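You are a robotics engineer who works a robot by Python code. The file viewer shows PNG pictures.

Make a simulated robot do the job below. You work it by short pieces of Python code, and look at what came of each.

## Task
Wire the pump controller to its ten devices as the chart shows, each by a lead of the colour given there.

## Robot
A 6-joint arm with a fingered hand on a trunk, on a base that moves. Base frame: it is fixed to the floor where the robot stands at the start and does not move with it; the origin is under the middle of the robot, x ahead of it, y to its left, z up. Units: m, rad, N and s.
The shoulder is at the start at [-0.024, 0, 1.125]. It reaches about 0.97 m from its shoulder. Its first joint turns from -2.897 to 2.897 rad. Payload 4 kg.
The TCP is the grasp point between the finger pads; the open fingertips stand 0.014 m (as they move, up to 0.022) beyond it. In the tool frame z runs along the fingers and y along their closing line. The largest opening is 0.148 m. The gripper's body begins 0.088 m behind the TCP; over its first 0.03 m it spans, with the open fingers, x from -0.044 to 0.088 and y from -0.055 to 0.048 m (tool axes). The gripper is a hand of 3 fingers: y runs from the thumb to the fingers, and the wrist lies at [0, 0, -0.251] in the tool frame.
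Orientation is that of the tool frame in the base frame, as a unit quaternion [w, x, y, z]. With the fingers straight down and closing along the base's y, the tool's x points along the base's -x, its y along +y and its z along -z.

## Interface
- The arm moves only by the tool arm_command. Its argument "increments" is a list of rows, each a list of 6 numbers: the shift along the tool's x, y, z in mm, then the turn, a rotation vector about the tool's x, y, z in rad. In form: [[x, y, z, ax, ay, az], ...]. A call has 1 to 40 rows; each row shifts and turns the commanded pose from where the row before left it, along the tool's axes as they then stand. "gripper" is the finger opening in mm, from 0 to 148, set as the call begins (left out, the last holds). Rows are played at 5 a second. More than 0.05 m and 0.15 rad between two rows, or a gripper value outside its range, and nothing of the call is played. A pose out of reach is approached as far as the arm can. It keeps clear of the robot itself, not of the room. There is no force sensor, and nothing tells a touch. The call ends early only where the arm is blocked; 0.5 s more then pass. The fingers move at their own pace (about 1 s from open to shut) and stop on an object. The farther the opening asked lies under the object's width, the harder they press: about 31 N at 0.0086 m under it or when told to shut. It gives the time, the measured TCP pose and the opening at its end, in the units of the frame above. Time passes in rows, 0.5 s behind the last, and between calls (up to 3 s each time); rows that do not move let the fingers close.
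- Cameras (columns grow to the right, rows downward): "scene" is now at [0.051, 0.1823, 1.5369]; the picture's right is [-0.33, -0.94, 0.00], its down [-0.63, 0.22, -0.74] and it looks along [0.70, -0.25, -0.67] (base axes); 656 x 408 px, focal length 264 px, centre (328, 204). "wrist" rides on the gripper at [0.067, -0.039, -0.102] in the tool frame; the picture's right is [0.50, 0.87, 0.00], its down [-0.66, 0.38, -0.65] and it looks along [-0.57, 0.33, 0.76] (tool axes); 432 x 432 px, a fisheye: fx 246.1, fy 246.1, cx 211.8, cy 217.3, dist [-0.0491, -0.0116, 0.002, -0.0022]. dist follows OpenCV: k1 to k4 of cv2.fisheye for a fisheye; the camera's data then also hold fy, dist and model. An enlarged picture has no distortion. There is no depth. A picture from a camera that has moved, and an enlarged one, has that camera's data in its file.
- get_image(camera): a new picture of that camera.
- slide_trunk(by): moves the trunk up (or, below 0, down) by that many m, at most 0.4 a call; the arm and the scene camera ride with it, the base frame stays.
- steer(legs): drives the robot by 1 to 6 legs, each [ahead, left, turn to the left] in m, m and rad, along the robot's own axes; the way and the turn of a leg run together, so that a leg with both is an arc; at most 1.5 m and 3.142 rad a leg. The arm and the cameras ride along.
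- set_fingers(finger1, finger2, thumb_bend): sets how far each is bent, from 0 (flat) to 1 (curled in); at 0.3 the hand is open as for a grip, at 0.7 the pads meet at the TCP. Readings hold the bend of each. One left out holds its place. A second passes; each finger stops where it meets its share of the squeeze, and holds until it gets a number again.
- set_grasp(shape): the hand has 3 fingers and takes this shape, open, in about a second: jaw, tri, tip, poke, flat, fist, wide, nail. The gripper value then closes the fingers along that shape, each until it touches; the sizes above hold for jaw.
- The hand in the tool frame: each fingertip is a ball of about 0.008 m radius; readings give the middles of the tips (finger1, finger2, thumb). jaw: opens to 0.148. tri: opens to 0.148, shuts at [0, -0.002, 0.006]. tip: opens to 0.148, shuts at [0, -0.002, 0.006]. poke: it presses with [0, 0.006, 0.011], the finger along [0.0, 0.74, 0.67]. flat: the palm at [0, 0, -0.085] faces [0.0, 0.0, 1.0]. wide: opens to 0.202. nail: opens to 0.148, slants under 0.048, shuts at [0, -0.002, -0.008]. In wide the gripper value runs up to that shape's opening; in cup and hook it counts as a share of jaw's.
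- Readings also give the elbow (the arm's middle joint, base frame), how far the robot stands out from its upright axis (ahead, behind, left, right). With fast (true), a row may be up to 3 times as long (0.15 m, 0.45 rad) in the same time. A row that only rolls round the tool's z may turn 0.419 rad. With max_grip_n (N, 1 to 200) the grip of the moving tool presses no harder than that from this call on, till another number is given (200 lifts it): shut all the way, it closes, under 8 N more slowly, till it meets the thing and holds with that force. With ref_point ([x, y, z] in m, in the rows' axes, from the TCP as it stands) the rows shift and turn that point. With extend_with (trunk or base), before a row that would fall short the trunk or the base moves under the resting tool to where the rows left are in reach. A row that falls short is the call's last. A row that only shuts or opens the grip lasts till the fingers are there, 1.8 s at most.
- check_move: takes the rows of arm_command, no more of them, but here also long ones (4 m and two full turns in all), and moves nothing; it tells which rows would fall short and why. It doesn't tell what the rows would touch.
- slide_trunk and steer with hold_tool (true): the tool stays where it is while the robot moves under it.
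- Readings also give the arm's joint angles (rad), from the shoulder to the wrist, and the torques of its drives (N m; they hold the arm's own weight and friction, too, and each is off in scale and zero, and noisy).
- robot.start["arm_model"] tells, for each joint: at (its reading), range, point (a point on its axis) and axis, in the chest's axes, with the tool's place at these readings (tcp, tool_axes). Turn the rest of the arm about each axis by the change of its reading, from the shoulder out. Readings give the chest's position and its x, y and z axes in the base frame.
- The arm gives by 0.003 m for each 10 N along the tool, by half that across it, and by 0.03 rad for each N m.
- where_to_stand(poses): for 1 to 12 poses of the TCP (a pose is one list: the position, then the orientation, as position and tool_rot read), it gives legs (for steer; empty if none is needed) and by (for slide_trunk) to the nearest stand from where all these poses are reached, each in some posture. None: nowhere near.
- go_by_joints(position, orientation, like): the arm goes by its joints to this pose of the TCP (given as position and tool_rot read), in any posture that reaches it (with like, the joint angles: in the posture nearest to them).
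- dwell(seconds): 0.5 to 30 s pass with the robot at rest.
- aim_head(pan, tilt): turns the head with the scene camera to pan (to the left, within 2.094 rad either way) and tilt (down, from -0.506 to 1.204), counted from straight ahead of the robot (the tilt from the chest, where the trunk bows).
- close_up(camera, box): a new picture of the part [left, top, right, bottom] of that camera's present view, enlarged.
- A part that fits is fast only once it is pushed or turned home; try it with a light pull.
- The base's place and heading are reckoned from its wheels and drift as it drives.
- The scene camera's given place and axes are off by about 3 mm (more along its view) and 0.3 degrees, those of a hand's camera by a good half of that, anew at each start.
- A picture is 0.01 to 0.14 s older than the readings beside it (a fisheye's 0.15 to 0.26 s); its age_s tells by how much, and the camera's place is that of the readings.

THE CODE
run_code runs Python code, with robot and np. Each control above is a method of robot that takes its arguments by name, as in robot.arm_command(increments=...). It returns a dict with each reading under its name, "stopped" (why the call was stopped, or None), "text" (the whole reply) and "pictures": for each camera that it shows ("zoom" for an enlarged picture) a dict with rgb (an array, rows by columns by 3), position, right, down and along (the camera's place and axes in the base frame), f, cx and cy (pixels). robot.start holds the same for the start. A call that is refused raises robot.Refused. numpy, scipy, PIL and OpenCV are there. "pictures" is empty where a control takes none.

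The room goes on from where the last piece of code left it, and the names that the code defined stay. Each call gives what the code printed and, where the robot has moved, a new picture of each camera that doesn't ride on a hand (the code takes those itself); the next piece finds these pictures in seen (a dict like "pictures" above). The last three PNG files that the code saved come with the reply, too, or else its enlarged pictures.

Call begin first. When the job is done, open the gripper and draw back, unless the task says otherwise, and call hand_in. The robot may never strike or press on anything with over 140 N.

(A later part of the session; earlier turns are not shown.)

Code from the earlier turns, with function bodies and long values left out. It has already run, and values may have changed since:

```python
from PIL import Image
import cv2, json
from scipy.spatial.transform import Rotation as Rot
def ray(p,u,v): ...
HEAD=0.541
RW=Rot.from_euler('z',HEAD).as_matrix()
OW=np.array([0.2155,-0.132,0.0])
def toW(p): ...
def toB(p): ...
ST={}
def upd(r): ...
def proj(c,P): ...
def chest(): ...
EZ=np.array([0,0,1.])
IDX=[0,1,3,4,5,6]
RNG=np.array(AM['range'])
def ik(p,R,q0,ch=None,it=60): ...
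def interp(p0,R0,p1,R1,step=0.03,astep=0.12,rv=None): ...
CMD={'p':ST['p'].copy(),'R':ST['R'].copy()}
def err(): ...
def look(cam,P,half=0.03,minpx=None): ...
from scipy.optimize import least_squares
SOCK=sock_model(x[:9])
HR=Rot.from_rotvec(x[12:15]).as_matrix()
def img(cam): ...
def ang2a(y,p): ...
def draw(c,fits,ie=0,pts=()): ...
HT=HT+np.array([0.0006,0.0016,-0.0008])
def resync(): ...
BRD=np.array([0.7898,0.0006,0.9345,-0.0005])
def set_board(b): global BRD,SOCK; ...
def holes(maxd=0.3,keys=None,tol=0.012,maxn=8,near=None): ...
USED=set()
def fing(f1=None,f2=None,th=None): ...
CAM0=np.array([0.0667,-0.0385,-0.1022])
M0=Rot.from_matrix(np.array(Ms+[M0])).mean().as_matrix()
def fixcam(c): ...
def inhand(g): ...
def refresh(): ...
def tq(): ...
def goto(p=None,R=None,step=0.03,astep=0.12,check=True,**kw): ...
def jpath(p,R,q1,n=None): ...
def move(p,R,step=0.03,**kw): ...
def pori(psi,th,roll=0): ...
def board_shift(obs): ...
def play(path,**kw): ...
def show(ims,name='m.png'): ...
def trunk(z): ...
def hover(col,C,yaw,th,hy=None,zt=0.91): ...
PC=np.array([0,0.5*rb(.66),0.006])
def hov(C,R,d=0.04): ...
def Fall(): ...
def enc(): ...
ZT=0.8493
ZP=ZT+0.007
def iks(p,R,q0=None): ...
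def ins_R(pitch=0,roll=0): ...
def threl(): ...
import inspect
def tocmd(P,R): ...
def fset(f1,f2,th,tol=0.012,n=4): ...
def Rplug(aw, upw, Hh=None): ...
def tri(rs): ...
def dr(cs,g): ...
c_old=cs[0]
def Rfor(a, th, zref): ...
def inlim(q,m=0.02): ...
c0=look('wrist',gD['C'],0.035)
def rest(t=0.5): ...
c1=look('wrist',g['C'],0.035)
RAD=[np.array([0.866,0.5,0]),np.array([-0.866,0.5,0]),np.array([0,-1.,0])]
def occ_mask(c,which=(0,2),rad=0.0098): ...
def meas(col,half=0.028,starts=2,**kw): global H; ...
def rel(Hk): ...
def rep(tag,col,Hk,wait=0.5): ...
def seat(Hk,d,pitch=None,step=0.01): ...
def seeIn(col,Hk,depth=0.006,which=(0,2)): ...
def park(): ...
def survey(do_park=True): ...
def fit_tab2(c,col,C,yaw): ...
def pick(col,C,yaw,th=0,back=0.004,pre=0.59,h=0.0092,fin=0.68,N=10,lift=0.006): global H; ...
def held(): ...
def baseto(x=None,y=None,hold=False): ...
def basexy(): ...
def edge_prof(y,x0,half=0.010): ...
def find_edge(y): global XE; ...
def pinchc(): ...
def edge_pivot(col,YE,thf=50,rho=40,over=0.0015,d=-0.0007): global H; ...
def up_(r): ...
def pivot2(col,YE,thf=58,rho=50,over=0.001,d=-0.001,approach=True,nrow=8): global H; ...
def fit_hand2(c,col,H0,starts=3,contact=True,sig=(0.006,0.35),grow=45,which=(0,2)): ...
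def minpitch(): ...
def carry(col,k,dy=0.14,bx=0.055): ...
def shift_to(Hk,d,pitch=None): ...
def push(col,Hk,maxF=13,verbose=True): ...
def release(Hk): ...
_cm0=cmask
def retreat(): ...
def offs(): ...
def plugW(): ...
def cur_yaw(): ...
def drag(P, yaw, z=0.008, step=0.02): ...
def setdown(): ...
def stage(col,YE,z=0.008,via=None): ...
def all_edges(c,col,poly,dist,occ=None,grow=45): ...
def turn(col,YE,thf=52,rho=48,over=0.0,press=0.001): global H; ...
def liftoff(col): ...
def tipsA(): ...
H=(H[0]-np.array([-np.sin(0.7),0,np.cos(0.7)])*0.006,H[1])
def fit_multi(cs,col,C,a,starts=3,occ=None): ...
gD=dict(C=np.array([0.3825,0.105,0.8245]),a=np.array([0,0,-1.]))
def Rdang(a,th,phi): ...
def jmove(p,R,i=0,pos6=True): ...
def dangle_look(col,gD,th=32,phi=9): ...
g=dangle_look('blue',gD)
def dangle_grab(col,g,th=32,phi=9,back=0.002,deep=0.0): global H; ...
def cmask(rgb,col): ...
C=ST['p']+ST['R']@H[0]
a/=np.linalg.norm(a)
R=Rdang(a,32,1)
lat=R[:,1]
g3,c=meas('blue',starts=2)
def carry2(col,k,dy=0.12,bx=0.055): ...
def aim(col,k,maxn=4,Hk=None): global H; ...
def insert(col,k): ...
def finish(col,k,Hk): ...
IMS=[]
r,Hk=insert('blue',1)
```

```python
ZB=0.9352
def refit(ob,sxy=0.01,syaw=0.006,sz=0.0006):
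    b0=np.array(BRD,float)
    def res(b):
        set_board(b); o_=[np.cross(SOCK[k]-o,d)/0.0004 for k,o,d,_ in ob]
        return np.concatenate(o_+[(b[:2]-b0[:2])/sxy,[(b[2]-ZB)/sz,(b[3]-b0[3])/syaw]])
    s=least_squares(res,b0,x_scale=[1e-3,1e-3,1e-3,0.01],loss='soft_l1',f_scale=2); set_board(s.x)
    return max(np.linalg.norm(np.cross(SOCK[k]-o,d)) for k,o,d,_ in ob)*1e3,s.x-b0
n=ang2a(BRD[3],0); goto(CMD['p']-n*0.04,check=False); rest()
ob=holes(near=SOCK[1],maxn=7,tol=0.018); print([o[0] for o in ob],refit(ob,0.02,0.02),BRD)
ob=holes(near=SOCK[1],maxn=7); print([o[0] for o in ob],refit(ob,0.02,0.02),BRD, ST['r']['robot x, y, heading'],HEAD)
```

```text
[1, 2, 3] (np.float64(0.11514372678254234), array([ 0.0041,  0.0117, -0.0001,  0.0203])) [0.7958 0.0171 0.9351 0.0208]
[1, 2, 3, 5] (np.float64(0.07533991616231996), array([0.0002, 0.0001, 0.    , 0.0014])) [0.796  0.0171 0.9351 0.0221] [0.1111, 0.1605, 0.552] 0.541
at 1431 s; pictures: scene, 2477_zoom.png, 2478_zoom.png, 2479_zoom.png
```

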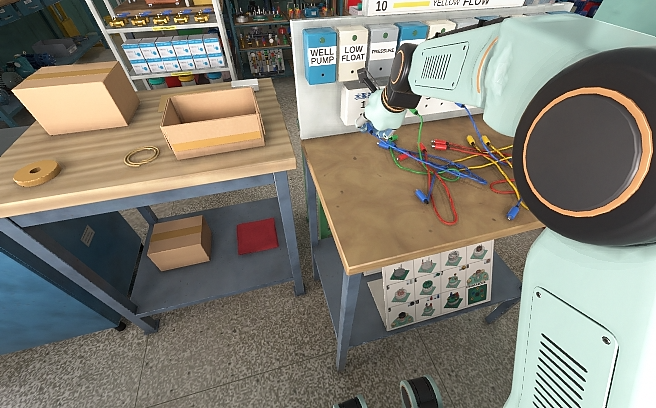

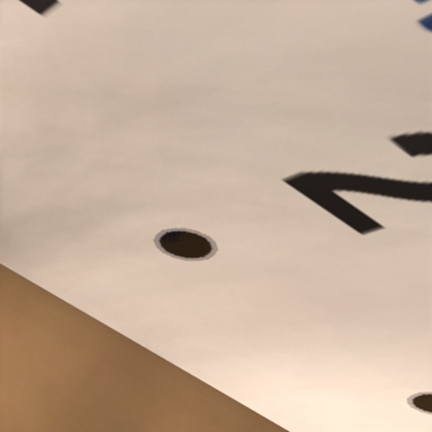

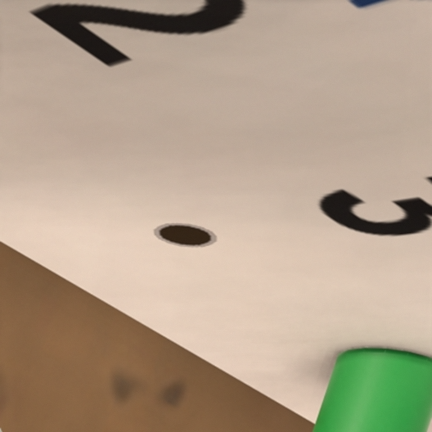

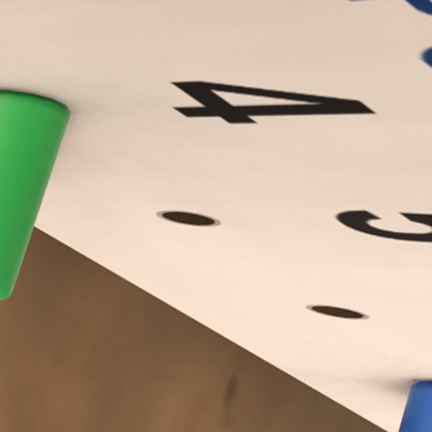

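```python
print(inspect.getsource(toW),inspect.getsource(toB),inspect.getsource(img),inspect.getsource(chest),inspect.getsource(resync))
def reanchor():
    global OW,RW,HEAD
    d=BRD[3]; B=np.array([BRD[0],BRD[1],0]); B0=np.array([0.7905,0,0]); Rz=Rot.from_rotvec(EZ*d).as_matrix()
    pB=toB(CMD['p']); RB=RW@CMD['R']; RW2=RW@Rz; OW=OW+RW@B-RW2@B0; RW=RW2; HEAD=HEAD+d
    CMD['p']=toW(pB); CMD['R']=RW.T@RB; upd(ST['r']); set_board([0.7905,0,BRD[2],0]); ST['cam_wrist']=None; ST['cam_scene']=None
e0=err()[0].copy(); reanchor(); print(e0,err()[0],basexy(),HEAD)
def aim(col,k,maxn=4,first=False):
    global H
    rest(); Hs=H; g,c=meas(col,starts=2)
    if g['ok'] and g['n']<0.72*len(g['E'][0]):
        H=Hs; g2,c2=meas(col,starts=3)
        if g2['n']/max(1,len(g2['E'][0]))>g['n']/len(g['E'][0]): g,c=g2,c2
        H=inhand(g)
    ob=holes(near=SOCK[k],maxn=maxn,tol=0.02 if first else 0.008); res,db=-1,np.zeros(4)
    if ob: res,db=refit(ob,*((0.02,0.012) if first else (0.002,0.002)))
    Hk=SOCK[k].copy(); im=draw(c,[g],pts=[Hk]); d,an=rel(Hk)
    print('aim',g['ok'],'%d/%d'%(g['n'],len(g['E'][0])),[o[0] for o in ob],np.round(db*1e3,1),'res %.1f'%res,'tip',np.round(d,1),'ang',np.round(an,1),'th %.1f'%threl())
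    if first and len(ob)>=3 and res<1: reanchor(); Hk=SOCK[k].copy()
    return Hk,g['ok'] and (res<1.2) and (len(ob)>0 or not first),im
def insert(col,k):
    Hk,ok,im=aim(col,k,6,True)
    if not ok: IMS.append(im); return ('nofit',0),Hk
    shift_to(Hk,-0.009,minpitch()); Hk,ok,im=aim(col,k,3); IMS.append(im)
    if not ok: return ('nofit',0),Hk
    r=push(col,Hk); print(r); return r,Hk
IMS=[]; r,Hk=insert('blue',1)
if r[0]=='in' and r[1]>5: finish('blue',1,Hk)
show(IMS)
```

```text
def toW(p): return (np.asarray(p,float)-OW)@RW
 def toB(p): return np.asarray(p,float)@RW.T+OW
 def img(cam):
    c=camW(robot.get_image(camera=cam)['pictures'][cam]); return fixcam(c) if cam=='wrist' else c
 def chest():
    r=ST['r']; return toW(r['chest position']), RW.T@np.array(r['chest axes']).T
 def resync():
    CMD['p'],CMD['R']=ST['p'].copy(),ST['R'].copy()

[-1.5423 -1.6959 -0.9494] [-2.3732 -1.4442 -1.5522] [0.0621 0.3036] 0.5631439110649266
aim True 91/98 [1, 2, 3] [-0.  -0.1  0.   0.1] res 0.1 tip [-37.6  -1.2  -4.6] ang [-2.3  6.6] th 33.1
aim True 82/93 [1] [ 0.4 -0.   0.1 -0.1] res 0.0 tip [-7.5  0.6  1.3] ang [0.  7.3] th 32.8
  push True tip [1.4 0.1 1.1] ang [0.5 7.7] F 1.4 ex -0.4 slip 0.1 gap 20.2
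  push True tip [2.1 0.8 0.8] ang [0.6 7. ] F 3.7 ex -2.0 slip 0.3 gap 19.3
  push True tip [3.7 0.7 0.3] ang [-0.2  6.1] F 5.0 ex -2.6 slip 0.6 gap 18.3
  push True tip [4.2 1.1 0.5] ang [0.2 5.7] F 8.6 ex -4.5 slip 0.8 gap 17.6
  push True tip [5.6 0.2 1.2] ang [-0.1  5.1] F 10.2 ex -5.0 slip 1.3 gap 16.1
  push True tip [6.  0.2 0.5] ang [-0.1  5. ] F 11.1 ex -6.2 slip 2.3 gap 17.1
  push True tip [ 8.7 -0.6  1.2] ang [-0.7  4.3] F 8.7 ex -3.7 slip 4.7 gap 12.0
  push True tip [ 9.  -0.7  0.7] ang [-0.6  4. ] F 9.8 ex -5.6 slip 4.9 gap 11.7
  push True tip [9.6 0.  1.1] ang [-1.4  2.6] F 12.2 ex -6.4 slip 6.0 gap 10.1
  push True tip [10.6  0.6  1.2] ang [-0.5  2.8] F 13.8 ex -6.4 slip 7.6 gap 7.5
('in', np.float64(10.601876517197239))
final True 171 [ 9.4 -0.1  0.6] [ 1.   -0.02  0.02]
at 1443 s; pictures: scene, m.png
```

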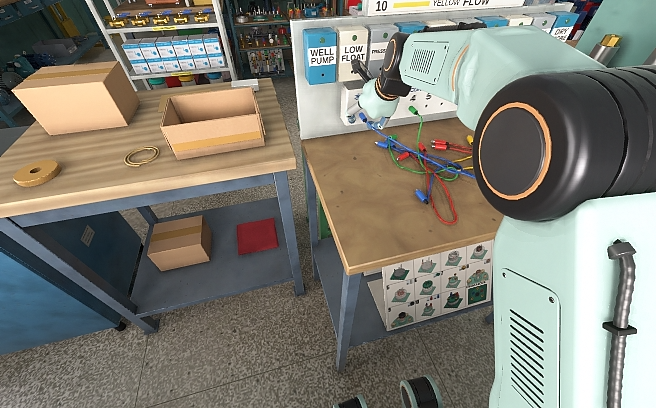

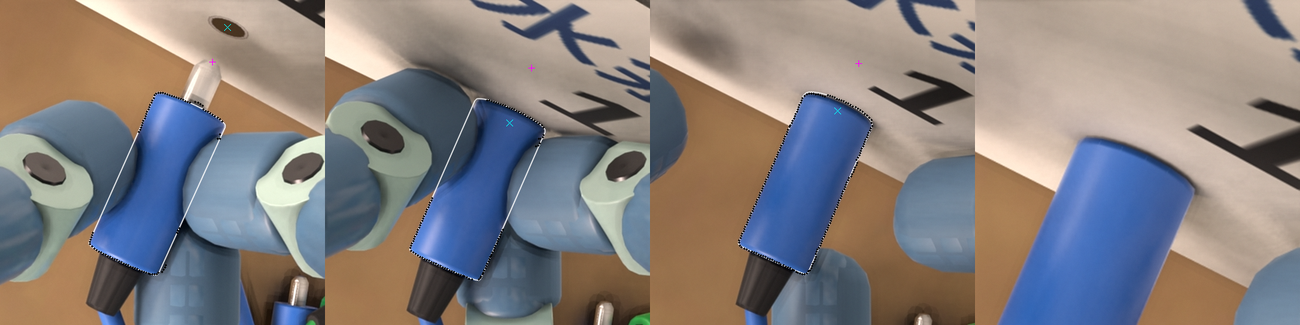

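```python
XE=0.392
retreat(); baseto(0.0,0.02); L=survey(); print(basexy())
```

```text
red [0.715 0.064] -4 1127
red [0.682 0.134] -56 1747
blue [0.75 0.17] -156 1409
blue [0.733 0.139] 13 1473
blue [0.698 0.112] 41 864
blue [0.611 0.02 ] -141 651
blue [0.529 0.164] 11 1210
blue [ 0.429 -0.004] 124 1272
green [0.777 0.124] -56 1631
green [ 0.642 -0.317] -44 974
green [ 0.62  -0.342] -45 953
yellow [ 0.697 -0.136] -16 1137
yellow [ 0.653 -0.24 ] -70 1734
yellow [ 0.596 -0.245] -71 1536
[0.0004 0.0117]
at 1452 s; pictures: scene, o.png
```

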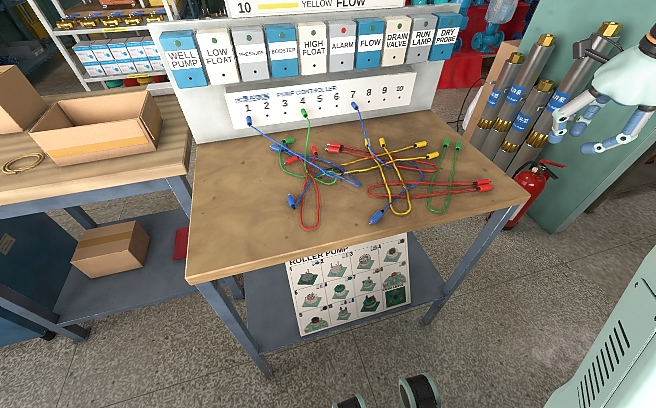

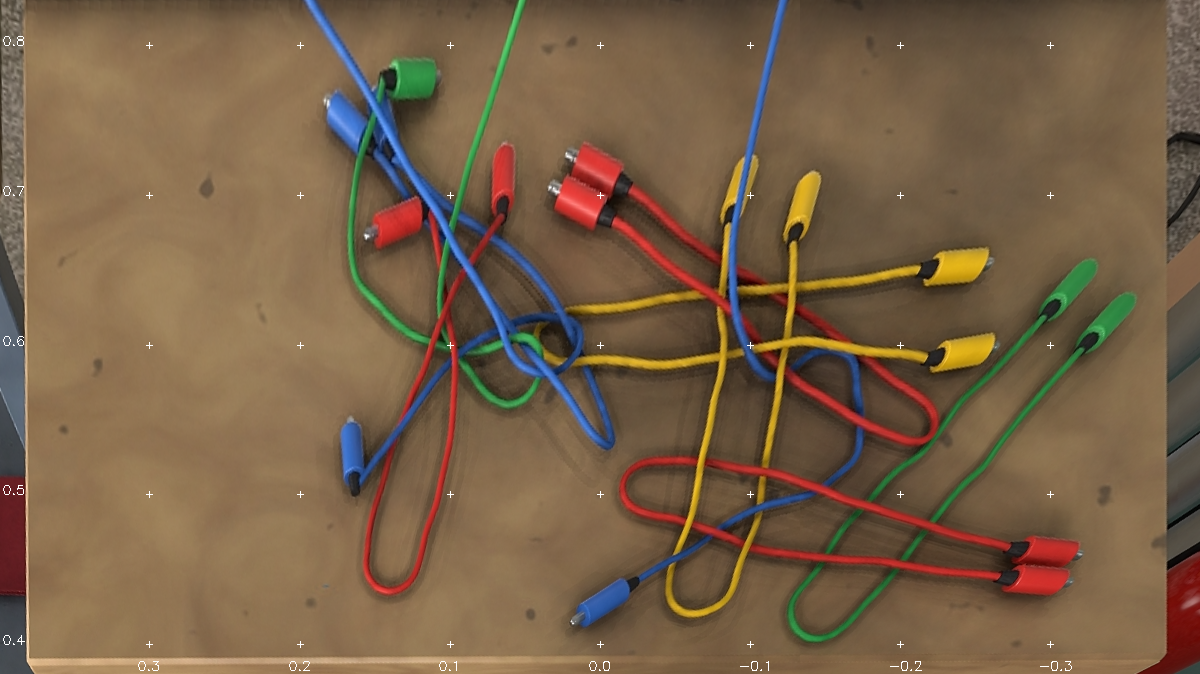

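```python
def tailW(): return ST['p']+ST['R']@(H[0]-H[1]*0.025)
def hang(col,YE,yaw=120,over=0.020,z=0.009,vias=()):
    for v in vias:
        drag(v[:2],v[2],v[3] if len(v)>3 else z)
        if not held(): print('LOST at',v); return False
    a=ang2a(np.radians(yaw),0); P=np.array([XE-over,YE,0])+a*0.025
    drag([XE+0.035,P[1]],yaw,z)
    if not held(): print('LOST before edge'); return False
    drag(P[:2],yaw,0.003); g,c=meas(col,starts=1); ok=held(); print('hang',ok,g['ok'],enc(),np.round(tailW(),4))
    goto(CMD['p']-[0,0,0.004],check=False); fing(None,None,0.53); goto(CMD['p']+ST['R'][:,1]*0.008+[0,0,0.04],check=False); upd(robot.dwell(seconds=1.5))
    return True
def look_hang(col,YE):
    P0=np.array([XE-0.015,YE,ZT-0.026]); refresh(); z1=look('wrist',P0,0.05); z2=look('scene',P0,0.05); IMS.extend([z1,z2]); return z1,z2
IMS=[]; move([0.52,-0.1,0.98],pori(0,0)); baseto(0.06,-0.06); trunk(0.975)
ok=pick('yellow',[0.697,-0.134],-14,back=0.003,lift=0.009)
ok=ok and hang('yellow',-0.17,110,vias=[(0.60,-0.17,60)])
if ok: look_hang('yellow',-0.17)
show(IMS)
```

```text
time_s: 1461.3
position: [0.8958, 0.123, 0.9122]
tool_rot: [-0.012, 0.985, 0.167, 0.04]
finger_gap: 0.0256
shape: fingers
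bend: [0.7, 0.69, 0.55]
fingertips: [[0.0072, 0.0041, 0.0054], [-0.0077, 0.0041, 0.0053], [0.0006, -0.0351, 0.0054]]
joint angles: [0.131, 0.716, 0.0, 0.77, 0.03, 1.368, 1.658]
joint torques: [-2.31, -36.36, 0.19, -18.45, 1.59, -4.75, 0.67]
elbow: [0.5627, -0.0282, 1.1641]
joints allow a turn about the tool's z of: [1.222, -4.538]
trunk travel left (down, up): [-0.123, 0.194] [ 0.9839 -2.4938  6.9074] [-0.5367 -4.7571  0.9722]
Traceback (most recent call last):
  File "code69", line 12, in hover
    move(p,R)
    ~~~~^^^^^
  File "code37", line 58, in move
    if qs is not None and (np.abs(qs[-1]-sols[0]).max()<0.05 or abs(qs[-1][4])<1.8): return goto(p,R,step=step,**kw)
                                                                                            ~~~~^^^^^^^^^^^^^^^^^^^^
  File "code37", line 34, in goto
    return play(interp(CMD['p'],CMD['R'],p,R,step,astep),**kw)
  File "code59", line 11, in play
    print(r['text'][:500],e,ea); resync(); raise RuntimeError('fell short')
                                           ^^^^^^^^^^^^^^^^^^^^^^^^^^^^^^^^
RuntimeError: fell short
at 1461 s; pictures: scene
```

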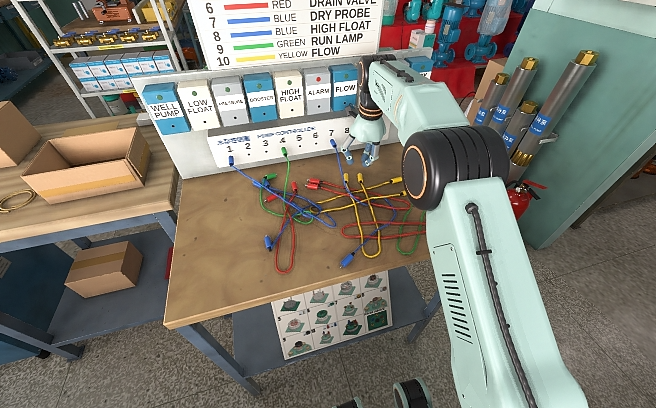

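```python
goto(CMD['p']+[-0.05,0,0.01],check=False); print(np.round(tq(),1))
_cam=np.array([0.068,-0.0395,-0.1027])
def handpts(thumb=0.55):
    pts=[(_cam+np.array([0.002,-0.001,-0.003]),0.024)]
    for z in (-0.095,-0.12,-0.15,-0.2): pts.append((np.array([0,0,z]),0.052 if z>-0.14 else 0.045))
    for k,(r0,rk) in enumerate(((0.008,0.05),(0.008,0.05),(0.036,0.066))):
        pts+= [(RAD[k]*r0+EZ*0.006,0.009),(RAD[k]*(r0+0.02)-EZ*0.014,0.012),(RAD[k]*rk-EZ*0.045,0.013)]
    return np.array([p for p,r in pts]),np.array([r for p,r in pts])
HP,HR=handpts()
def clear(p,R,skip=()):
    # smallest gap (mm) of the hand to the panel boxes and to plugs already in sockets
    Q=p+HP@R.T; dz=np.maximum(0,0.905-Q[:,2]); dx=np.maximum(0,0.7905-Q[:,0]); g=min((np.hypot(dx,dz)-HR).min(),(0.826-Q[:,0]-HR).min()); who='panel'
    for k in USED:
        if k in skip: continue
        S=SOCK[k]; x=np.clip(Q[:,0],S[0]-0.042,S[0]); d=(np.linalg.norm(Q-np.c_[x,np.full(len(x),S[1]),np.full(len(x),S[2])],axis=1)-HR-0.007).min()
        if d<g: g,who=d,k
    return round(g*1e3,1),who
print(clear(np.array([0.7075,-0.13,0.912]),pori(-14,0)),ST['p'])
for th in (0,5,10,15,20):
    R=pori(-14,th); C=np.array([0.697,-0.134,ZP]); print(th,clear(C-R@PC,R),clear(hov(C,R),R))
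show([look('scene',[0.79,-0.1,1.0],0.12)])
```

```text
time_s: 1462.1
position: [0.8485, 0.0991, 0.9194]
tool_rot: [-0.001, 0.987, 0.158, 0.003]
finger_gap: 0.0256
shape: fingers
bend: [0.7, 0.69, 0.55]
fingertips: [[0.0072, 0.0041, 0.0054], [-0.0077, 0.0041, 0.0053], [0.0006, -0.0351, 0.0054]]
joint angles: [0.136, 0.567, 0.0, 1.026, 0.028, 1.337, 1.667]
joint torques: [0.46, -23.79, 0.22, -7.5, 0.07, -0.04, 0.11]
elbow: [0.533, -0.0413, 1.2103]
joints allow a turn about the tool's z of: [1.222, -4.538]
trunk travel left (down, up): [-0.123, 0.194] [-2.7543  5.0477 -2.8   ] [ 0.5135  4.3952 -1.0545]
Traceback (most recent call last):
  File "code158", line 1, in <module>
    goto(CMD['p']+[-0.05,0,0.01],check=False); print(np.round(tq(),1))
    ~~~~^^^^^^^^^^^^^^^^^^^^^^^^^^^^^^^^^^^^^
  File "code37", line 34, in goto
    return play(interp(CMD['p'],CMD['R'],p,R,step,astep),**kw)
  File "code59", line 11, in play
    print(r['text'][:500],e,ea); resync(); raise RuntimeError('fell short')
                                           ^^^^^^^^^^^^^^^^^^^^^^^^^^^^^^^^
RuntimeError: fell short
at 1462 s; pictures: scene
```

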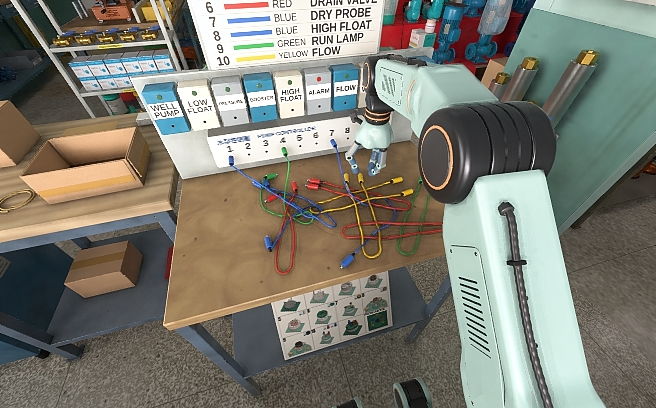

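```python
_cam=np.array([0.068,-0.0395,-0.1027])
def handpts():
    pts=[(_cam+np.array([0.002,-0.001,-0.003]),0.024)]
    for z in (-0.095,-0.12,-0.15,-0.2): pts.append((np.array([0,0,z]),0.052 if z>-0.14 else 0.045))
    for k,(r0,rk) in enumerate(((0.008,0.05),(0.008,0.05),(0.036,0.066))):
        pts+= [(RAD[k]*r0+EZ*0.006,0.009),(RAD[k]*(r0+0.02)-EZ*0.014,0.012),(RAD[k]*rk-EZ*0.045,0.013)]
    return np.array([p for p,r in pts]),np.array([r for p,r in pts])
HP,HR=handpts()
def clear(p,R,skip=()):
    Q=p+HP@R.T; dz=np.maximum(0,0.905-Q[:,2]); dx=np.maximum(0,0.7905-Q[:,0]); g=min((np.hypot(dx,dz)-HR).min(),(0.826-Q[:,0]-HR).min()); who='panel'
    for k in USED:
        if k in skip: continue
        S=SOCK[k]; x=np.clip(Q[:,0],S[0]-0.042,S[0]); d=(np.linalg.norm(Q-np.c_[x,np.full(len(x),S[1]),np.full(len(x),S[2])],axis=1)-HR-0.007).min()
        if d<g: g,who=d,k
    return round(g*1e3,1),who
R=pori(-14,0); C=np.array([0.697,-0.134,ZP]); print(hov(C,R),USED)
for th in (0,5,10,15,20):
    R=pori(-14,th); print(th,clear(C-R@PC,R),clear(hov(C,R),R),clear(C-R@PC+[0,0,0.03],R))
refresh(); show([img('wrist'),look('scene',[0.79,-0.1,1.0],0.12)])
```

```text
[ 0.7047 -0.1445  0.9053] {1, 4, 7}
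0 (np.float64(-5.9), 'panel') (np.float64(-15.9), 'panel') (np.float64(-5.9), 'panel')
5 (np.float64(3.8), 'panel') (np.float64(-2.5), 'panel') (np.float64(3.8), 'panel')
10 (np.float64(13.9), 'panel') (np.float64(11.3), 'panel') (np.float64(13.9), 'panel')
15 (np.float64(24.4), 'panel') (np.float64(25.6), 'panel') (np.float64(24.4), 'panel')
20 (np.float64(32.8), 7) (np.float64(36.5), 7) (np.float64(35.1), 7)
Traceback (most recent call last):
  File "code159", line 19, in <module>
    refresh(); show([img('wrist'),look('scene',[0.79,-0.1,1.0],0.12)])
    ~~~~~~~^^
  File "code27", line 5, in refresh
    c=img('wrist'); ST['cam_wrist']=c; ST['camt_wrist']=ST['r']['time_s']; return c
  File "code14", line 9, in img
    c=camW(robot.get_image(camera=cam)['pictures'][cam]); return fixcam(c) if cam=='wrist' else c
                                                                 ~~~~~~^^^
  File "code24", line 11, in fixcam
    c['position']=p+Rr@(CAM0+HT); M=Rr@HR@M0
                                    ~~^~~
ValueError: matmul: Input operand 1 has a mismatch in its core dimension 0, with gufunc signature (n?,k),(k,m?)->(n?,m?) (size 14 is different from 3)
at 1462 s; pictures: none, as the robot has not moved
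```

```python
HRAD=HR.copy(); exec(inspect.getsource(clear).replace('HR','HRAD'))
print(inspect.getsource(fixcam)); print(HT,CAM0,M0)
for k_,v in list(globals().items()):
    if k_.startswith('__'): continue
    try:
        if isinstance(v,np.ndarray) and v.shape==(3,3) and np.abs(v-np.eye(3)).max()<0.03: print('mat',k_,Rot.from_matrix(v).as_rotvec())
        if isinstance(v,np.ndarray) and v.ndim==1 and 3<=len(v)<=30 and any(np.abs(v[i:i+3]-HT).max()<1e-7 for i in range(len(v)-2)): print('vec',k_,v)
        if hasattr(v,'x') and hasattr(v,'cost'): print('sol',k_,np.round(v.x,5))
    except Exception as e: pass
import linecache
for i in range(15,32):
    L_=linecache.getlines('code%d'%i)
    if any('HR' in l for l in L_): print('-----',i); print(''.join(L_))
```

```text
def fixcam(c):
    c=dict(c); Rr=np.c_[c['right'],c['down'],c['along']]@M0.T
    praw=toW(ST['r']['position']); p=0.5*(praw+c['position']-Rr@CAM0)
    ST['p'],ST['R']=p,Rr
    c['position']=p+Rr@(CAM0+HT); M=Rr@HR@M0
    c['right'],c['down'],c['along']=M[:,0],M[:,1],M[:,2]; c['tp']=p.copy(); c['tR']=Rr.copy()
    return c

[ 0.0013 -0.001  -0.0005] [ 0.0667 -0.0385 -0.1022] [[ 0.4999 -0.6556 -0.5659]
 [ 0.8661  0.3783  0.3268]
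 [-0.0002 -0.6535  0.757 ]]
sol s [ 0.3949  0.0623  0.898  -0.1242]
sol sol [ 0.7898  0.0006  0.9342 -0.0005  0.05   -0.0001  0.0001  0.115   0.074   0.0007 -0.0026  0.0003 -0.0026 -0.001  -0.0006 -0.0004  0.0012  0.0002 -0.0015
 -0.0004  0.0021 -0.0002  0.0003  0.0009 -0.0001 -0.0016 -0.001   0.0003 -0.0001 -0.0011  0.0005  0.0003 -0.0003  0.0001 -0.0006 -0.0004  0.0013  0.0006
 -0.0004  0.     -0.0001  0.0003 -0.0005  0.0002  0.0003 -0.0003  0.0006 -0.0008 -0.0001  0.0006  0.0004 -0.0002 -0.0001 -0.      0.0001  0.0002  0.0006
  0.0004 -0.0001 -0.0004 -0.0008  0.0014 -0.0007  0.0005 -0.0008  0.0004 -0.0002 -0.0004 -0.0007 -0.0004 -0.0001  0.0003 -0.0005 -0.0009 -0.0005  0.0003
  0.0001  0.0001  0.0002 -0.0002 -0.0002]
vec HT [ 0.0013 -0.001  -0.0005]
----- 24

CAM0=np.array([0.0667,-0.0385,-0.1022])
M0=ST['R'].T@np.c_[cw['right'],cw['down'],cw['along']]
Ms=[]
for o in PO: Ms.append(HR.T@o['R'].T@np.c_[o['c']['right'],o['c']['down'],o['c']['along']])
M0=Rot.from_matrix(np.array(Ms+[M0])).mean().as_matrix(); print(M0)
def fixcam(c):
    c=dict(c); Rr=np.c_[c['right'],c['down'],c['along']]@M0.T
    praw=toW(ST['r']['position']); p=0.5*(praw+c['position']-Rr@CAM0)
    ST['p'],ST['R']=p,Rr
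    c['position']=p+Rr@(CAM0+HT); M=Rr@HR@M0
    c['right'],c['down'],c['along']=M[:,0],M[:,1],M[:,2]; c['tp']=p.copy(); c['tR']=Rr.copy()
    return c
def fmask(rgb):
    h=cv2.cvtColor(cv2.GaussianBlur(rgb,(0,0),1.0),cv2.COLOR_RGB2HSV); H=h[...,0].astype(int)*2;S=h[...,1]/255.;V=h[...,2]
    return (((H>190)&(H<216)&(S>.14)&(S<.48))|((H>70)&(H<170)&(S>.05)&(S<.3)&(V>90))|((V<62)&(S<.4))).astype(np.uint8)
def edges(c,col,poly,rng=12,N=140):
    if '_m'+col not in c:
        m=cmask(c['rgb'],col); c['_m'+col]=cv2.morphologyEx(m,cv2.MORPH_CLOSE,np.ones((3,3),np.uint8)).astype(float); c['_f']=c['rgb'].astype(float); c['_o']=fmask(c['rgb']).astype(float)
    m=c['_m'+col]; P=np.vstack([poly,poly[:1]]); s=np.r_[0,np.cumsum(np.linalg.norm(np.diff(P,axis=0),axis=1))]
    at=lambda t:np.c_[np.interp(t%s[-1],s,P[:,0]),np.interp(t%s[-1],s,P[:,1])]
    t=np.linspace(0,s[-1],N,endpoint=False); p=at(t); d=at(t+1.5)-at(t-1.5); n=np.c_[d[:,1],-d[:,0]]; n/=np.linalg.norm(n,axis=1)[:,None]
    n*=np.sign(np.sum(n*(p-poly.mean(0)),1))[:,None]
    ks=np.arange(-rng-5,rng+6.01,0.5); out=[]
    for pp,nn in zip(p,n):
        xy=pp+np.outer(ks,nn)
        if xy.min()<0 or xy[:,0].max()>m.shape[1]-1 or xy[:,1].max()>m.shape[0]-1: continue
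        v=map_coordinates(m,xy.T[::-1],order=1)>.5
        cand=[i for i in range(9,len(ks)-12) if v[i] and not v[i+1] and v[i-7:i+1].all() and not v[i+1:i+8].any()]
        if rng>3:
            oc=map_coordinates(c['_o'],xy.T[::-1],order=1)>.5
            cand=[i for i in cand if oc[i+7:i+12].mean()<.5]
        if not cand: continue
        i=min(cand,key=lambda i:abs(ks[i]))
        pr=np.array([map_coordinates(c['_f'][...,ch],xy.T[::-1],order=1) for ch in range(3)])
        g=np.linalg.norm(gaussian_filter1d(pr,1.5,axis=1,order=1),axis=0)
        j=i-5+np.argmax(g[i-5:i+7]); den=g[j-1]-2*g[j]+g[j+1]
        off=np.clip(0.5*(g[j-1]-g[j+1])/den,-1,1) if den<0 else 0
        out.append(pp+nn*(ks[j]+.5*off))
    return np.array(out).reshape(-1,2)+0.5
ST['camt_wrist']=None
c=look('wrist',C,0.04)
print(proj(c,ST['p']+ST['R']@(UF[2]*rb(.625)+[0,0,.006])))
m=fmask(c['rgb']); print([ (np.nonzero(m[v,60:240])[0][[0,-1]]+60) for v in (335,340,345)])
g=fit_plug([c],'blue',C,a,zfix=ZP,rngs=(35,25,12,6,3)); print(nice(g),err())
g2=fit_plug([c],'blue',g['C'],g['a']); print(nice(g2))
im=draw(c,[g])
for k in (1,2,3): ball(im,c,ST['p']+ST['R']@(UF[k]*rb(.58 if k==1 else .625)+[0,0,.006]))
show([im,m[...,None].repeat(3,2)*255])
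at 1462 s; pictures: none, as the robot has not moved
```

```python
for cc in (c_old,c0,c1):
    HR=cc['tR'].T@np.c_[cc['right'],cc['down'],cc['along']]@M0.T; print(Rot.from_matrix(HR).as_rotvec())
HRcal=HR.copy()
_hover0=hover
def mintilt(C,yaw,need=6):
    C=np.array([C[0],C[1],ZP])
    for th in (0,4,7,10,13,16,20):
        R=pori(yaw,th)
        if min(clear(C-R@PC,R)[0],clear(hov(C,R),R)[0],clear(C-R@PC+[0,0,0.03],R)[0])>need and iks(hov(C,R),R) and iks(C-R@PC,R): return th
    return None
def hover(col,C,yaw,th,hy=None,zt=0.91):
    C3=np.array([C[0],C[1],ZP]); R=pori(yaw if hy is None else hy,th); cl=min(clear(hov(C3,R),R),clear(C3-R@PC,R),key=lambda t:t[0])
    if cl[0]<4: raise RuntimeError('too near %s'%(cl,))
    return _hover0(col,C,yaw,th,hy,zt)
_drag0=drag
def drag(P,yaw,z=0.008,step=0.02):
    y0=cur_yaw(); P0=CMD['p']+CMD['R']@H[0]; P1=np.array([P[0],P[1],ZP+z]); R0=CMD['R']; nn=int(max(np.linalg.norm(P1-P0)/step,abs(yaw-y0)/7.5,1))+1
    Rl=Rplug(ang2a(np.radians(y0),0),EZ); dR=Rot.from_matrix(Rl@R0.T).as_rotvec(); path=[]
    for i in range(1,nn+1):
        s=i/nn; R=Rot.from_rotvec(EZ*np.radians(yaw-y0)*s).as_matrix()@Rot.from_rotvec(dR*s).as_matrix()@R0; Q=P0+(P1-P0)*s; Q[2]=P0[2]+(P1[2]-P0[2])*min(1,i/2)
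        path.append((Q-R@H[0],R))
    q=ST['q']
    for pp,RR in path:
        q,e=ik(pp,RR,q)
        if e>1e-3 or not inlim(q) or clear(pp,RR)[0]<2: raise RuntimeError('drag path not ok %s %s'%(np.round(q,2),clear(pp,RR)))
    play(path)
IMS=[]; C=[0.697,-0.134]; th=mintilt(C,-14); print(th)
ok=pick('yellow',C,-14,th=th,back=0.003,lift=0.009)
ok=ok and hang('yellow',-0.17,110,vias=[(0.60,-0.17,60)])
if ok: look_hang('yellow',-0.17)
show(IMS)
```

```text
[-0.0026 -0.001  -0.0006]
[-0.0026 -0.001  -0.0006]
[-0.0026 -0.001  -0.0006]
10
hover C [ 0.6906 -0.1349  0.857 ] yaw -15.3 pitch 0.2 n 139 med 0.10
pick True z 11.0 th_rel 12.5 beta 1.8 th(-3.8 -11.3 3.8) f2(-10.9 12.8 2.4) f1(4.5 11.7 4.9) [11.6  9.9 14.6] [11.9 11.1 12.8]
hang True True th_rel 12.6 beta 1.5 th(-3.8 -11.3 4.4) f2(-11.0 12.8 3.0) f1(4.9 11.1 6.0) [ 0.3729 -0.1715  0.8609]
at 1484 s; pictures: scene, m.png
```

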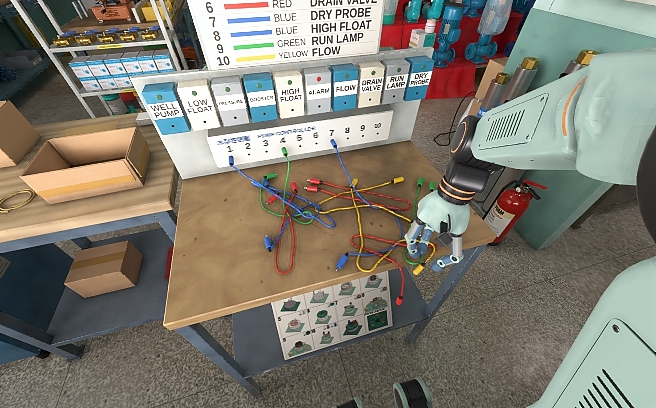

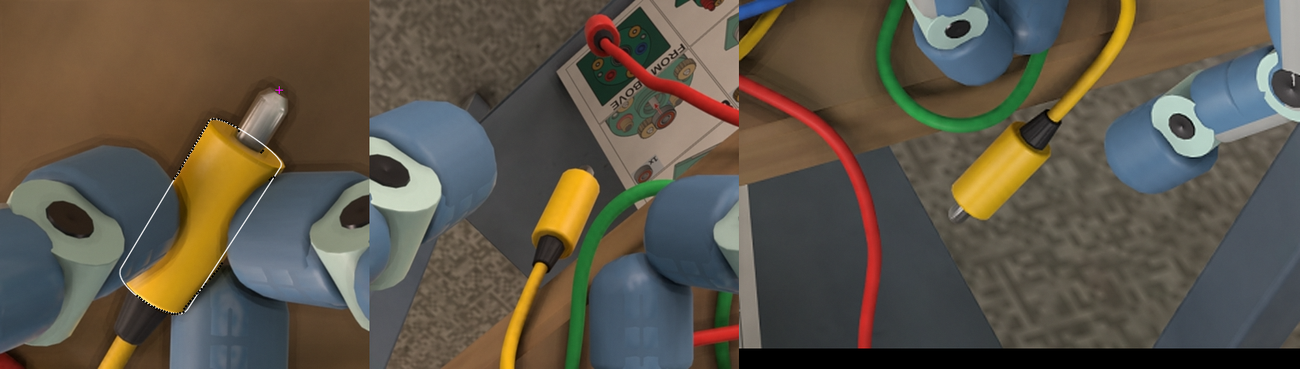

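```python
goto(CMD['p']+[0.03,0,0.08]); L=survey(); s1=look('scene',[0.40,-0.17,0.80],0.16); Image.fromarray(s1['rgb']).save('m.png')
```

```text
red [0.714 0.065] -2 1085
red [0.717 0.002] 55 1583
red [0.687 0.018] 59 1598
red [0.676 0.135] 133 1167
red [ 0.431 -0.3  ] -45 1029
red [ 0.389 -0.383] -66 881
blue [0.753 0.171] 30 1302
blue [0.725 0.14 ] -162 2018
blue [0.625 0.076] -148 1409
blue [0.617 0.024] 41 694
blue [0.529 0.164] 12 1227
blue [0.431 0.009] 133 1228
green [0.777 0.125] -79 1425
green [ 0.629 -0.304] -40 937
green [ 0.603 -0.326] -36 992
yellow [ 0.681 -0.113] 154 831
yellow [ 0.654 -0.244] -78 1485
yellow [ 0.472 -0.2  ] 175 1281
at 1490 s; pictures: scene, o.png, m.png
```

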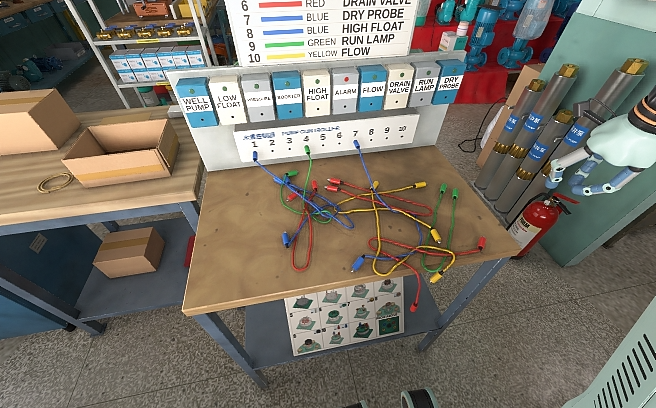

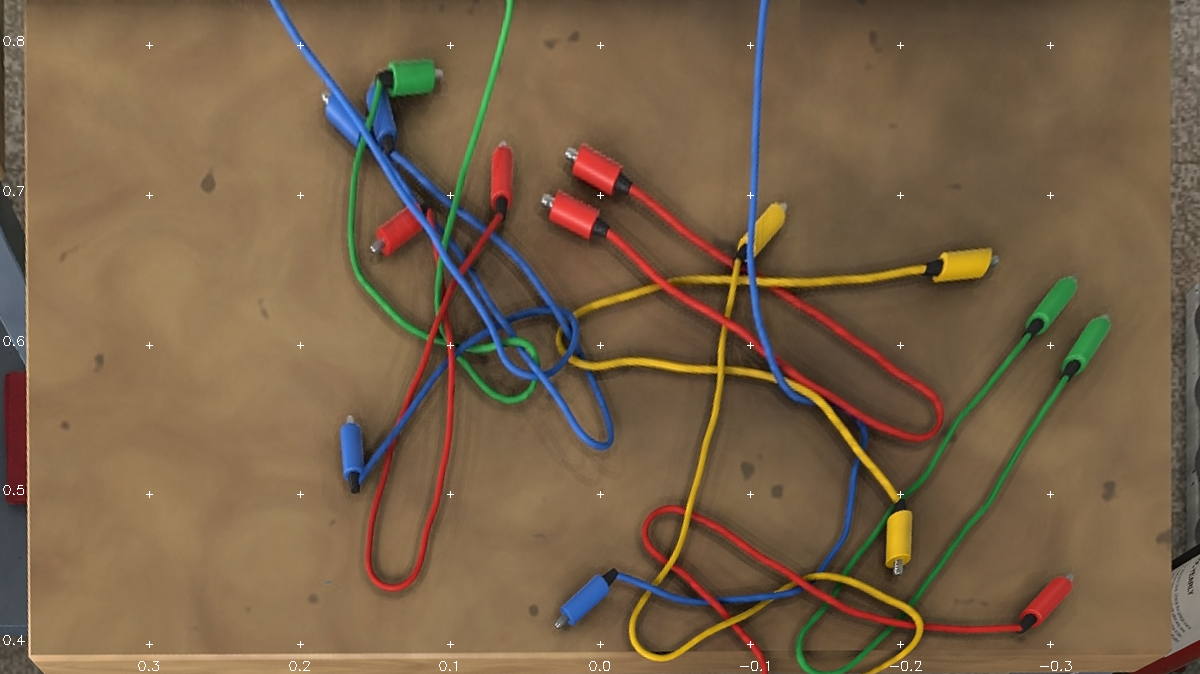

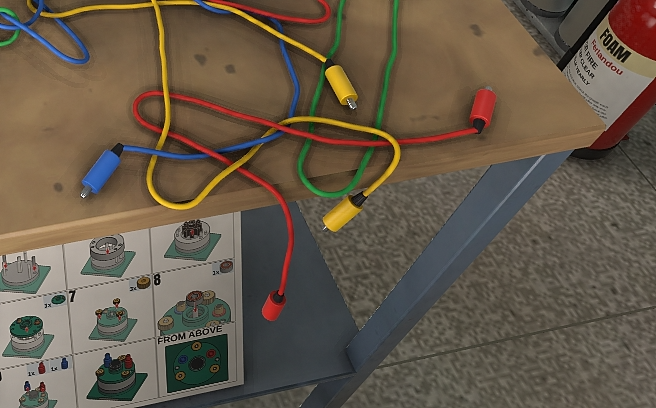

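```python
def blob2d(c,col,P,minfrac=0.3):
    d=(P-c['position'])@c['along']; s=c['f']/d; k=int(0.008*s)|1
    m=cv2.morphologyEx(cmask(c['rgb'],col),cv2.MORPH_CLOSE,np.ones((5,5),np.uint8)); m=cv2.morphologyEx(m,cv2.MORPH_OPEN,cv2.getStructuringElement(cv2.MORPH_ELLIPSE,(k,k)))
    n,lab,stt,ce=cv2.connectedComponentsWithStats(m); uv=proj(c,P)[0]; best=None
    for i in range(1,n):
        A=stt[i,4]/s/s*1e6
        if not 110<A<750: continue
        dd=np.linalg.norm(ce[i]-uv)/s
        if best is None or dd<best[0]: best=(dd,i,A)
    if best is None: return None
    v,u=np.nonzero(lab==best[1]); ev,E=np.linalg.eigh(np.cov(np.c_[u,v].T)); cc=ce[best[1]]+.5
    o,d0=ray(c,*cc); _,d1=ray(c,*(cc+E[:,1]*20)); nrm=np.cross(d0,d1); return dict(o=o,d=d0,n=nrm/np.linalg.norm(nrm),A=best[2],el=np.sqrt(ev[1]/ev[0]))
def fine_pts(rt=0.030):
    pts=[(_cam+np.array([0.002,-0.001,-0.003]),0.025),(np.array([0,0,-0.1]),0.052),(np.array([0,0,-0.14]),0.05)]
    for k,(r0,rk) in enumerate(((0.008,0.05),(0.008,0.05),(rt,0.06))):
        T=RAD[k]*r0+EZ*0.006; J3=RAD[k]*(r0+0.0195)-EZ*0.014; J2=RAD[k]*rk-EZ*0.045
        pts+=[(T,0.009),((T+J3)/2,0.0105),(J3,0.0115),((J3+J2)/2,0.011),(J2,0.013)]
    return np.array([p for p,r in pts]),np.array([r for p,r in pts])
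FPT,FRAD=fine_pts()
def slabclear(p,R):
    Q=p+FPT@R.T; dx=XE-Q[:,0]; dz=np.maximum(Q[:,2]-ZT,(ZT-0.028)-Q[:,2])
    d=np.where((dx>0)|(dz>0),np.hypot(np.maximum(dx,0),np.maximum(dz,0)),np.maximum(dx,dz)); return (d-FRAD).min()*1e3
def plan_dangle(C,a,back=0.003,q0=None):
    best=None
    for th in (42,38,35,32,28):
        for phi in (0,-8,8,-16,16,-28,28,-45,45):
            n0=np.array([1.,0,0])-a*a[0]; n0/=np.linalg.norm(n0); zref=Rot.from_rotvec(-a*np.radians(phi)).as_matrix()@n0
            R=Rfor(a,th,zref); p=C-a*back-R@PC; cl=slabclear(p,R); sc=min(cl,3.0)*3+th*0.35-abs(phi)*0.02
            if best is None or sc>best[0]: best=(sc,th,phi,cl,R,p)
    return best[1:]
def headto(P):
    cp=chest()[0]; upd(robot.aim_head(pan=float(np.arctan2(P[1]-cp[1],P[0]-cp[0])),tilt=0.85))
def scene_dangle(col,P0):
    z=look('scene',P0,0.07); b=blob2d(z,col,P0); IMS.append(z)
    if b is None: return None
    b['P']=b['o']+b['d']*(XE-0.018-b['o'][0])/b['d'][0]; return b
IMS=[]; YE=-0.16; move([0.42,-0.33,1.02],pori(0,10)); baseto(-0.2,YE+0.17); headto([0.39,YE]); print(ST['p'],np.round(ST['q'],2))
by=scene_dangle('yellow',np.array([0.375,-0.16,0.82])); br=scene_dangle('red',np.array([0.375,-0.12,0.70])); print(by,br); show(IMS)
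```

```text
STOPPED: stopped in leg 1: the robot was blocked (the scanner: something stands in the base's way); the commanded pose is now the measured one
[ 0.2234 -0.2843  1.0226] [0.75 0.04 0.   1.66 0.28 1.18 0.73]
{'o': array([-0.0742,  0.1802,  1.3725]), 'd': array([ 0.5654, -0.4348, -0.7009]), 'n': array([0.771 , 0.5806, 0.2617]), 'A': np.float64(371.7101655176505), 'el': np.float64(2.0652531085436845), 'P': array([ 0.374 , -0.1645,  0.8168])} {'o': array([-0.0742,  0.1802,  1.3725]), 'd': array([ 0.5052, -0.3628, -0.783 ]), 'n': array([ 0.5707,  0.8211, -0.0121]), 'A': np.float64(276.30197179903485), 'el': np.float64(1.4812072522539759), 'P': array([ 0.374 , -0.1416,  0.6778])}
at 1499 s; pictures: scene, m.png
```

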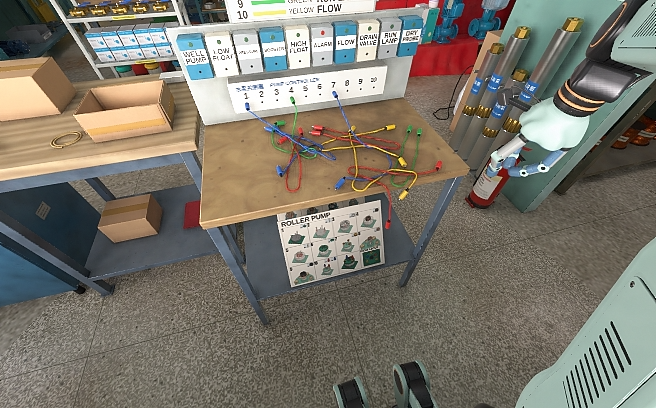

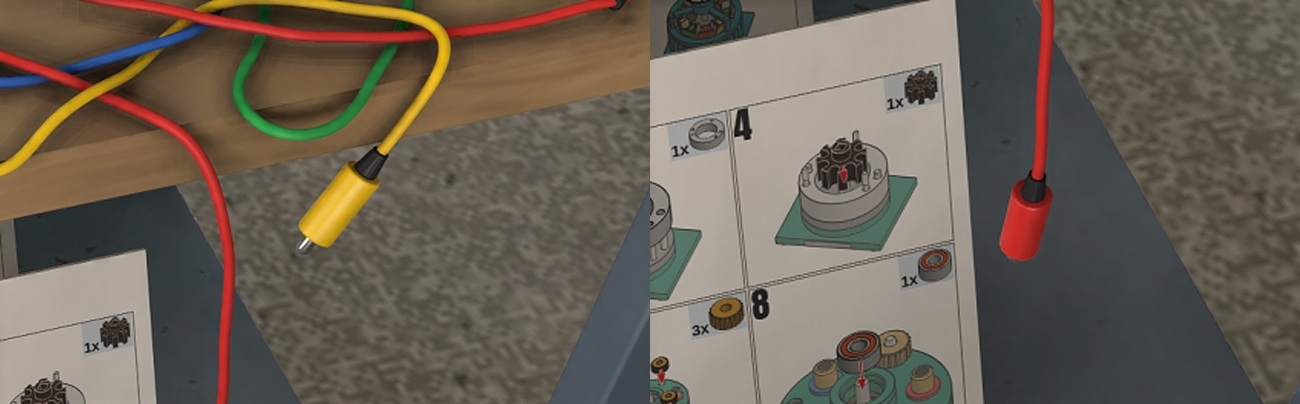

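```python
print(basexy(),ST['r']['stands out']); ims=[]
for pan in (-2.05,2.05):
    upd(robot.aim_head(pan=pan,tilt=1.0)); ims.append(img('scene'))
headto([0.39,YE]); show(ims)
a=np.array([-0.1,0.5,-0.85]); a/=np.linalg.norm(a); th,phi,cl,R,p=plan_dangle(by['P'],a); print(th,phi,cl,R[:,2])
for d in (0.05,0): print([np.round(s,2) for s in iks(p-R[:,2]*d,R)])
th,phi,cl,R,p=plan_dangle(br['P'],-EZ); print(th,phi,cl,R[:,2])
for d in (0.05,0): print([np.round(s,2) for s in iks(p-R[:,2]*d,R)])
```

```text
[-0.14   -0.0133] [0.44, 0.317, 0.351, 0.328]
42 8 5.10218422958437 [ 0.6647  0.4643 -0.5854]
[array([0.71, 0.39, 0.  , 2.  , 1.46, 1.04, 2.97]), array([ 0.71,  0.39,  0.  ,  2.  , -1.68, -1.04, -0.17])]
[array([0.62, 0.46, 0.  , 1.97, 1.55, 0.98, 2.94]), array([ 0.62,  0.46,  0.  ,  1.97, -1.6 , -0.98, -0.2 ])]
42 0 65.89517999228093 [ 0.7431  0.     -0.6691]
[array([ 0.34,  0.53,  0.  ,  2.33, -0.44, -0.78, -1.44]), array([0.34, 0.53, 0.  , 2.33, 2.7 , 0.78, 1.71])]
[array([ 0.3 ,  0.64,  0.  ,  2.19, -0.4 , -0.76, -1.44]), array([0.3 , 0.64, 0.  , 2.19, 2.74, 0.76, 1.7 ])]
at 1507 s; pictures: scene, m.png
```

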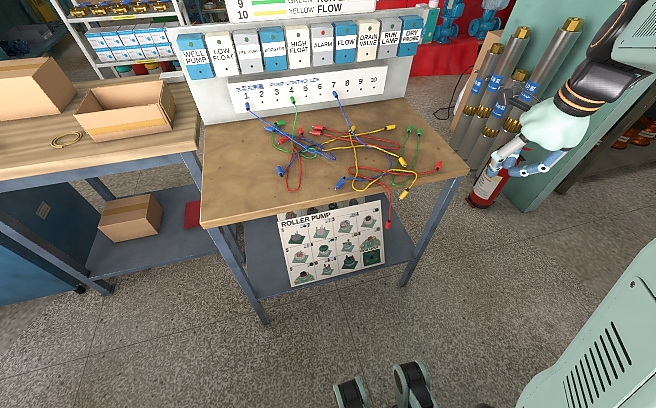

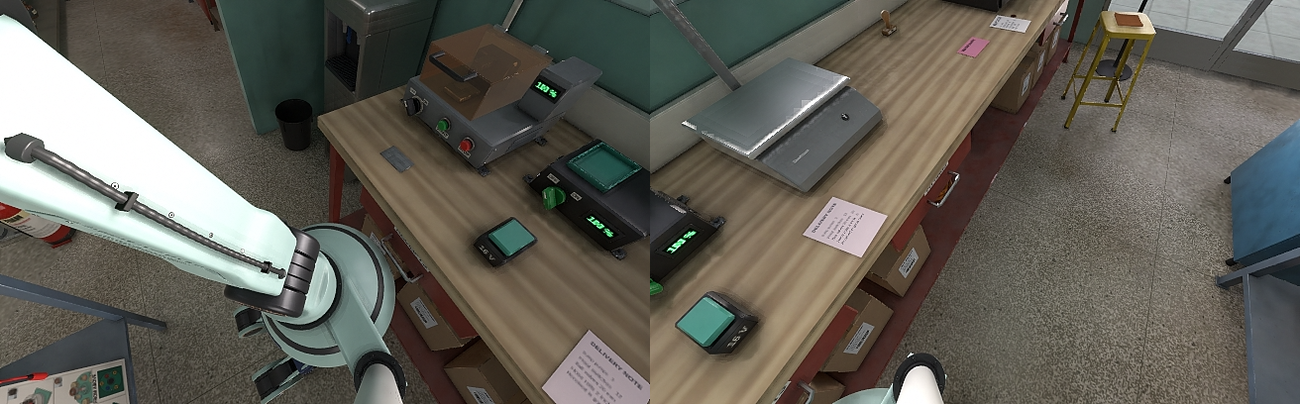

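```python
def margin(q): return min((q[IDX]-RNG[IDX,0]).min(),(RNG[IDX,1]-q[IDX]).min(),abs(q[5])*0.8)
def branch(poses):
    best=None
    for s in iks(*poses[-1]):
        q=s; m=margin(q)
        for (p1,R1),(p0,R0) in zip(poses[::-1],poses[::-1][1:]):
            for pp,RR in interp(p1,R1,p0,R0,0.01,0.05):
                q,e=ik(pp,RR,q); m=min(m,margin(q) if e<1e-3 and inlim(q) else -1)
        if best is None or m>best[0]: best=(m,q)
    return best
def jgo(p,R,q):
    path=jpath(np.array(p,float),R,q)
    if path is None: raise RuntimeError('no joint path')
    bad=min(min(slabclear(pp,RR),clear(pp,RR)[0]) for pp,RR in path)
    if bad<4: raise RuntimeError('joint path too near %.1f'%bad)
    play(path)
def fit_d(col,C,a,first=False,nplane=None):
    c=look('wrist',C,0.045 if first else 0.03)
    if first:
        b=blob2d(c,col,C)
        if b is not None:
            C=b['o']+b['d']*((C-b['o'])@b['d'])
            if nplane is not None and b['el']>1.3:
                v=np.cross(b['n'],nplane)
                if np.linalg.norm(v)>0.4: v/=np.linalg.norm(v); a=v*np.sign(v@a)
            c=look('wrist',C,0.03)
    g=fit_multi([c],col,C,a,3 if first else 2,occ_mask(c)); IMS.extend(dr([c],g))
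    print(' fit',g['ok'],np.round(g['C'],4),np.round(g['a'],2),'%d/%d'%(g['n'],len(g['E'][0])),'standoff %.1f'%((XE-g['C'][0])*1e3)); return g
def frame_d(R,a):
    lat=R[:,1]; n_=np.cross(lat,a); return lat,n_*np.sign(n_@R[:,2])
def dangle_go(col,P,a,nplane=None):
    th,phi,cl,R,p=plan_dangle(P,a); lat,n_=frame_d(R,a); pl=p+lat*0.008-n_*0.035; pre=pl+np.array([-0.035,0,0.05])
    m,q=branch([(pre,R),(pl,R),(p,R)]); print(' plan',th,phi,round(cl,1),'margin %.2f'%m,np.round(q,2))
    if m<0.05: raise RuntimeError('no posture')
    fset(0.705,0.705,0.55,tol=0.016,n=3); jgo(pre,R,q); goto(pl,R); rest()
    return fit_d(col,P,a,True,nplane)
def dangle_take(col,g,back=0.003):
    global H
    a=g['a']; th,phi,cl,R,p=plan_dangle(g['C'],a,back); lat,n_=frame_d(R,a); print(' plan',th,phi,round(cl,1))
    goto(p+lat*0.006-n_*0.02,R,step=0.012); rest(); g=fit_d(col,g['C'],a)
    if not g['ok']: return False
    p=g['C']-a*back-R@PC; e=0.7*(CMD['p']-ST['p'])
    goto(p+lat*0.004-n_*0.006+e,R,step=0.008,check=False,max_grip_n=14); goto(p+lat*0.002+e,R,step=0.004,check=False); fing(None,None,0.60); refresh()
    H=inhand(g); g3,c=meas(col,starts=2,contact=False); o=offs(); print(' in',g3['ok'],enc(),np.round(err()[0],1))
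    if g3['ok']:
        Pc=np.array([0,-0.0085,0.006]); d=ST['R']@(H[0]-H[1]*back-Pc); d=np.clip(d,-0.004,0.004)
        if np.linalg.norm(d)>0.0012: goto(CMD['p']+d*0.85,check=False); H=(H[0]-ST['R'].T@d*0.85,H[1])
    fing(None,None,0.70); goto(CMD['p']+[-0.004,0,0],check=False); fing(None,None,0.705); H=(pinchc()+H[1]*back,H[1])
    g3,c=meas(col,starts=3); print(' closed',g3['ok'],enc()); IMS.append(draw(c,[g3])); return held()
IMS=[]; baseto(-0.10); goto([0.30,-0.25,0.98]); g=dangle_go('yellow',by['P'],a,by['n'])
ok=g['ok'] and dangle_take('yellow',g); print(ok); show(IMS)
```

```text
plan 42 8 5.1 margin 0.32 [ 0.81  0.22  0.    2.24 -1.72 -1.1  -0.25]
 fit False [ 0.374  -0.1645  0.8168] [-0.1   0.5  -0.86] 0/0 standoff 18.0
False
at 1520 s; pictures: scene, m.png
```

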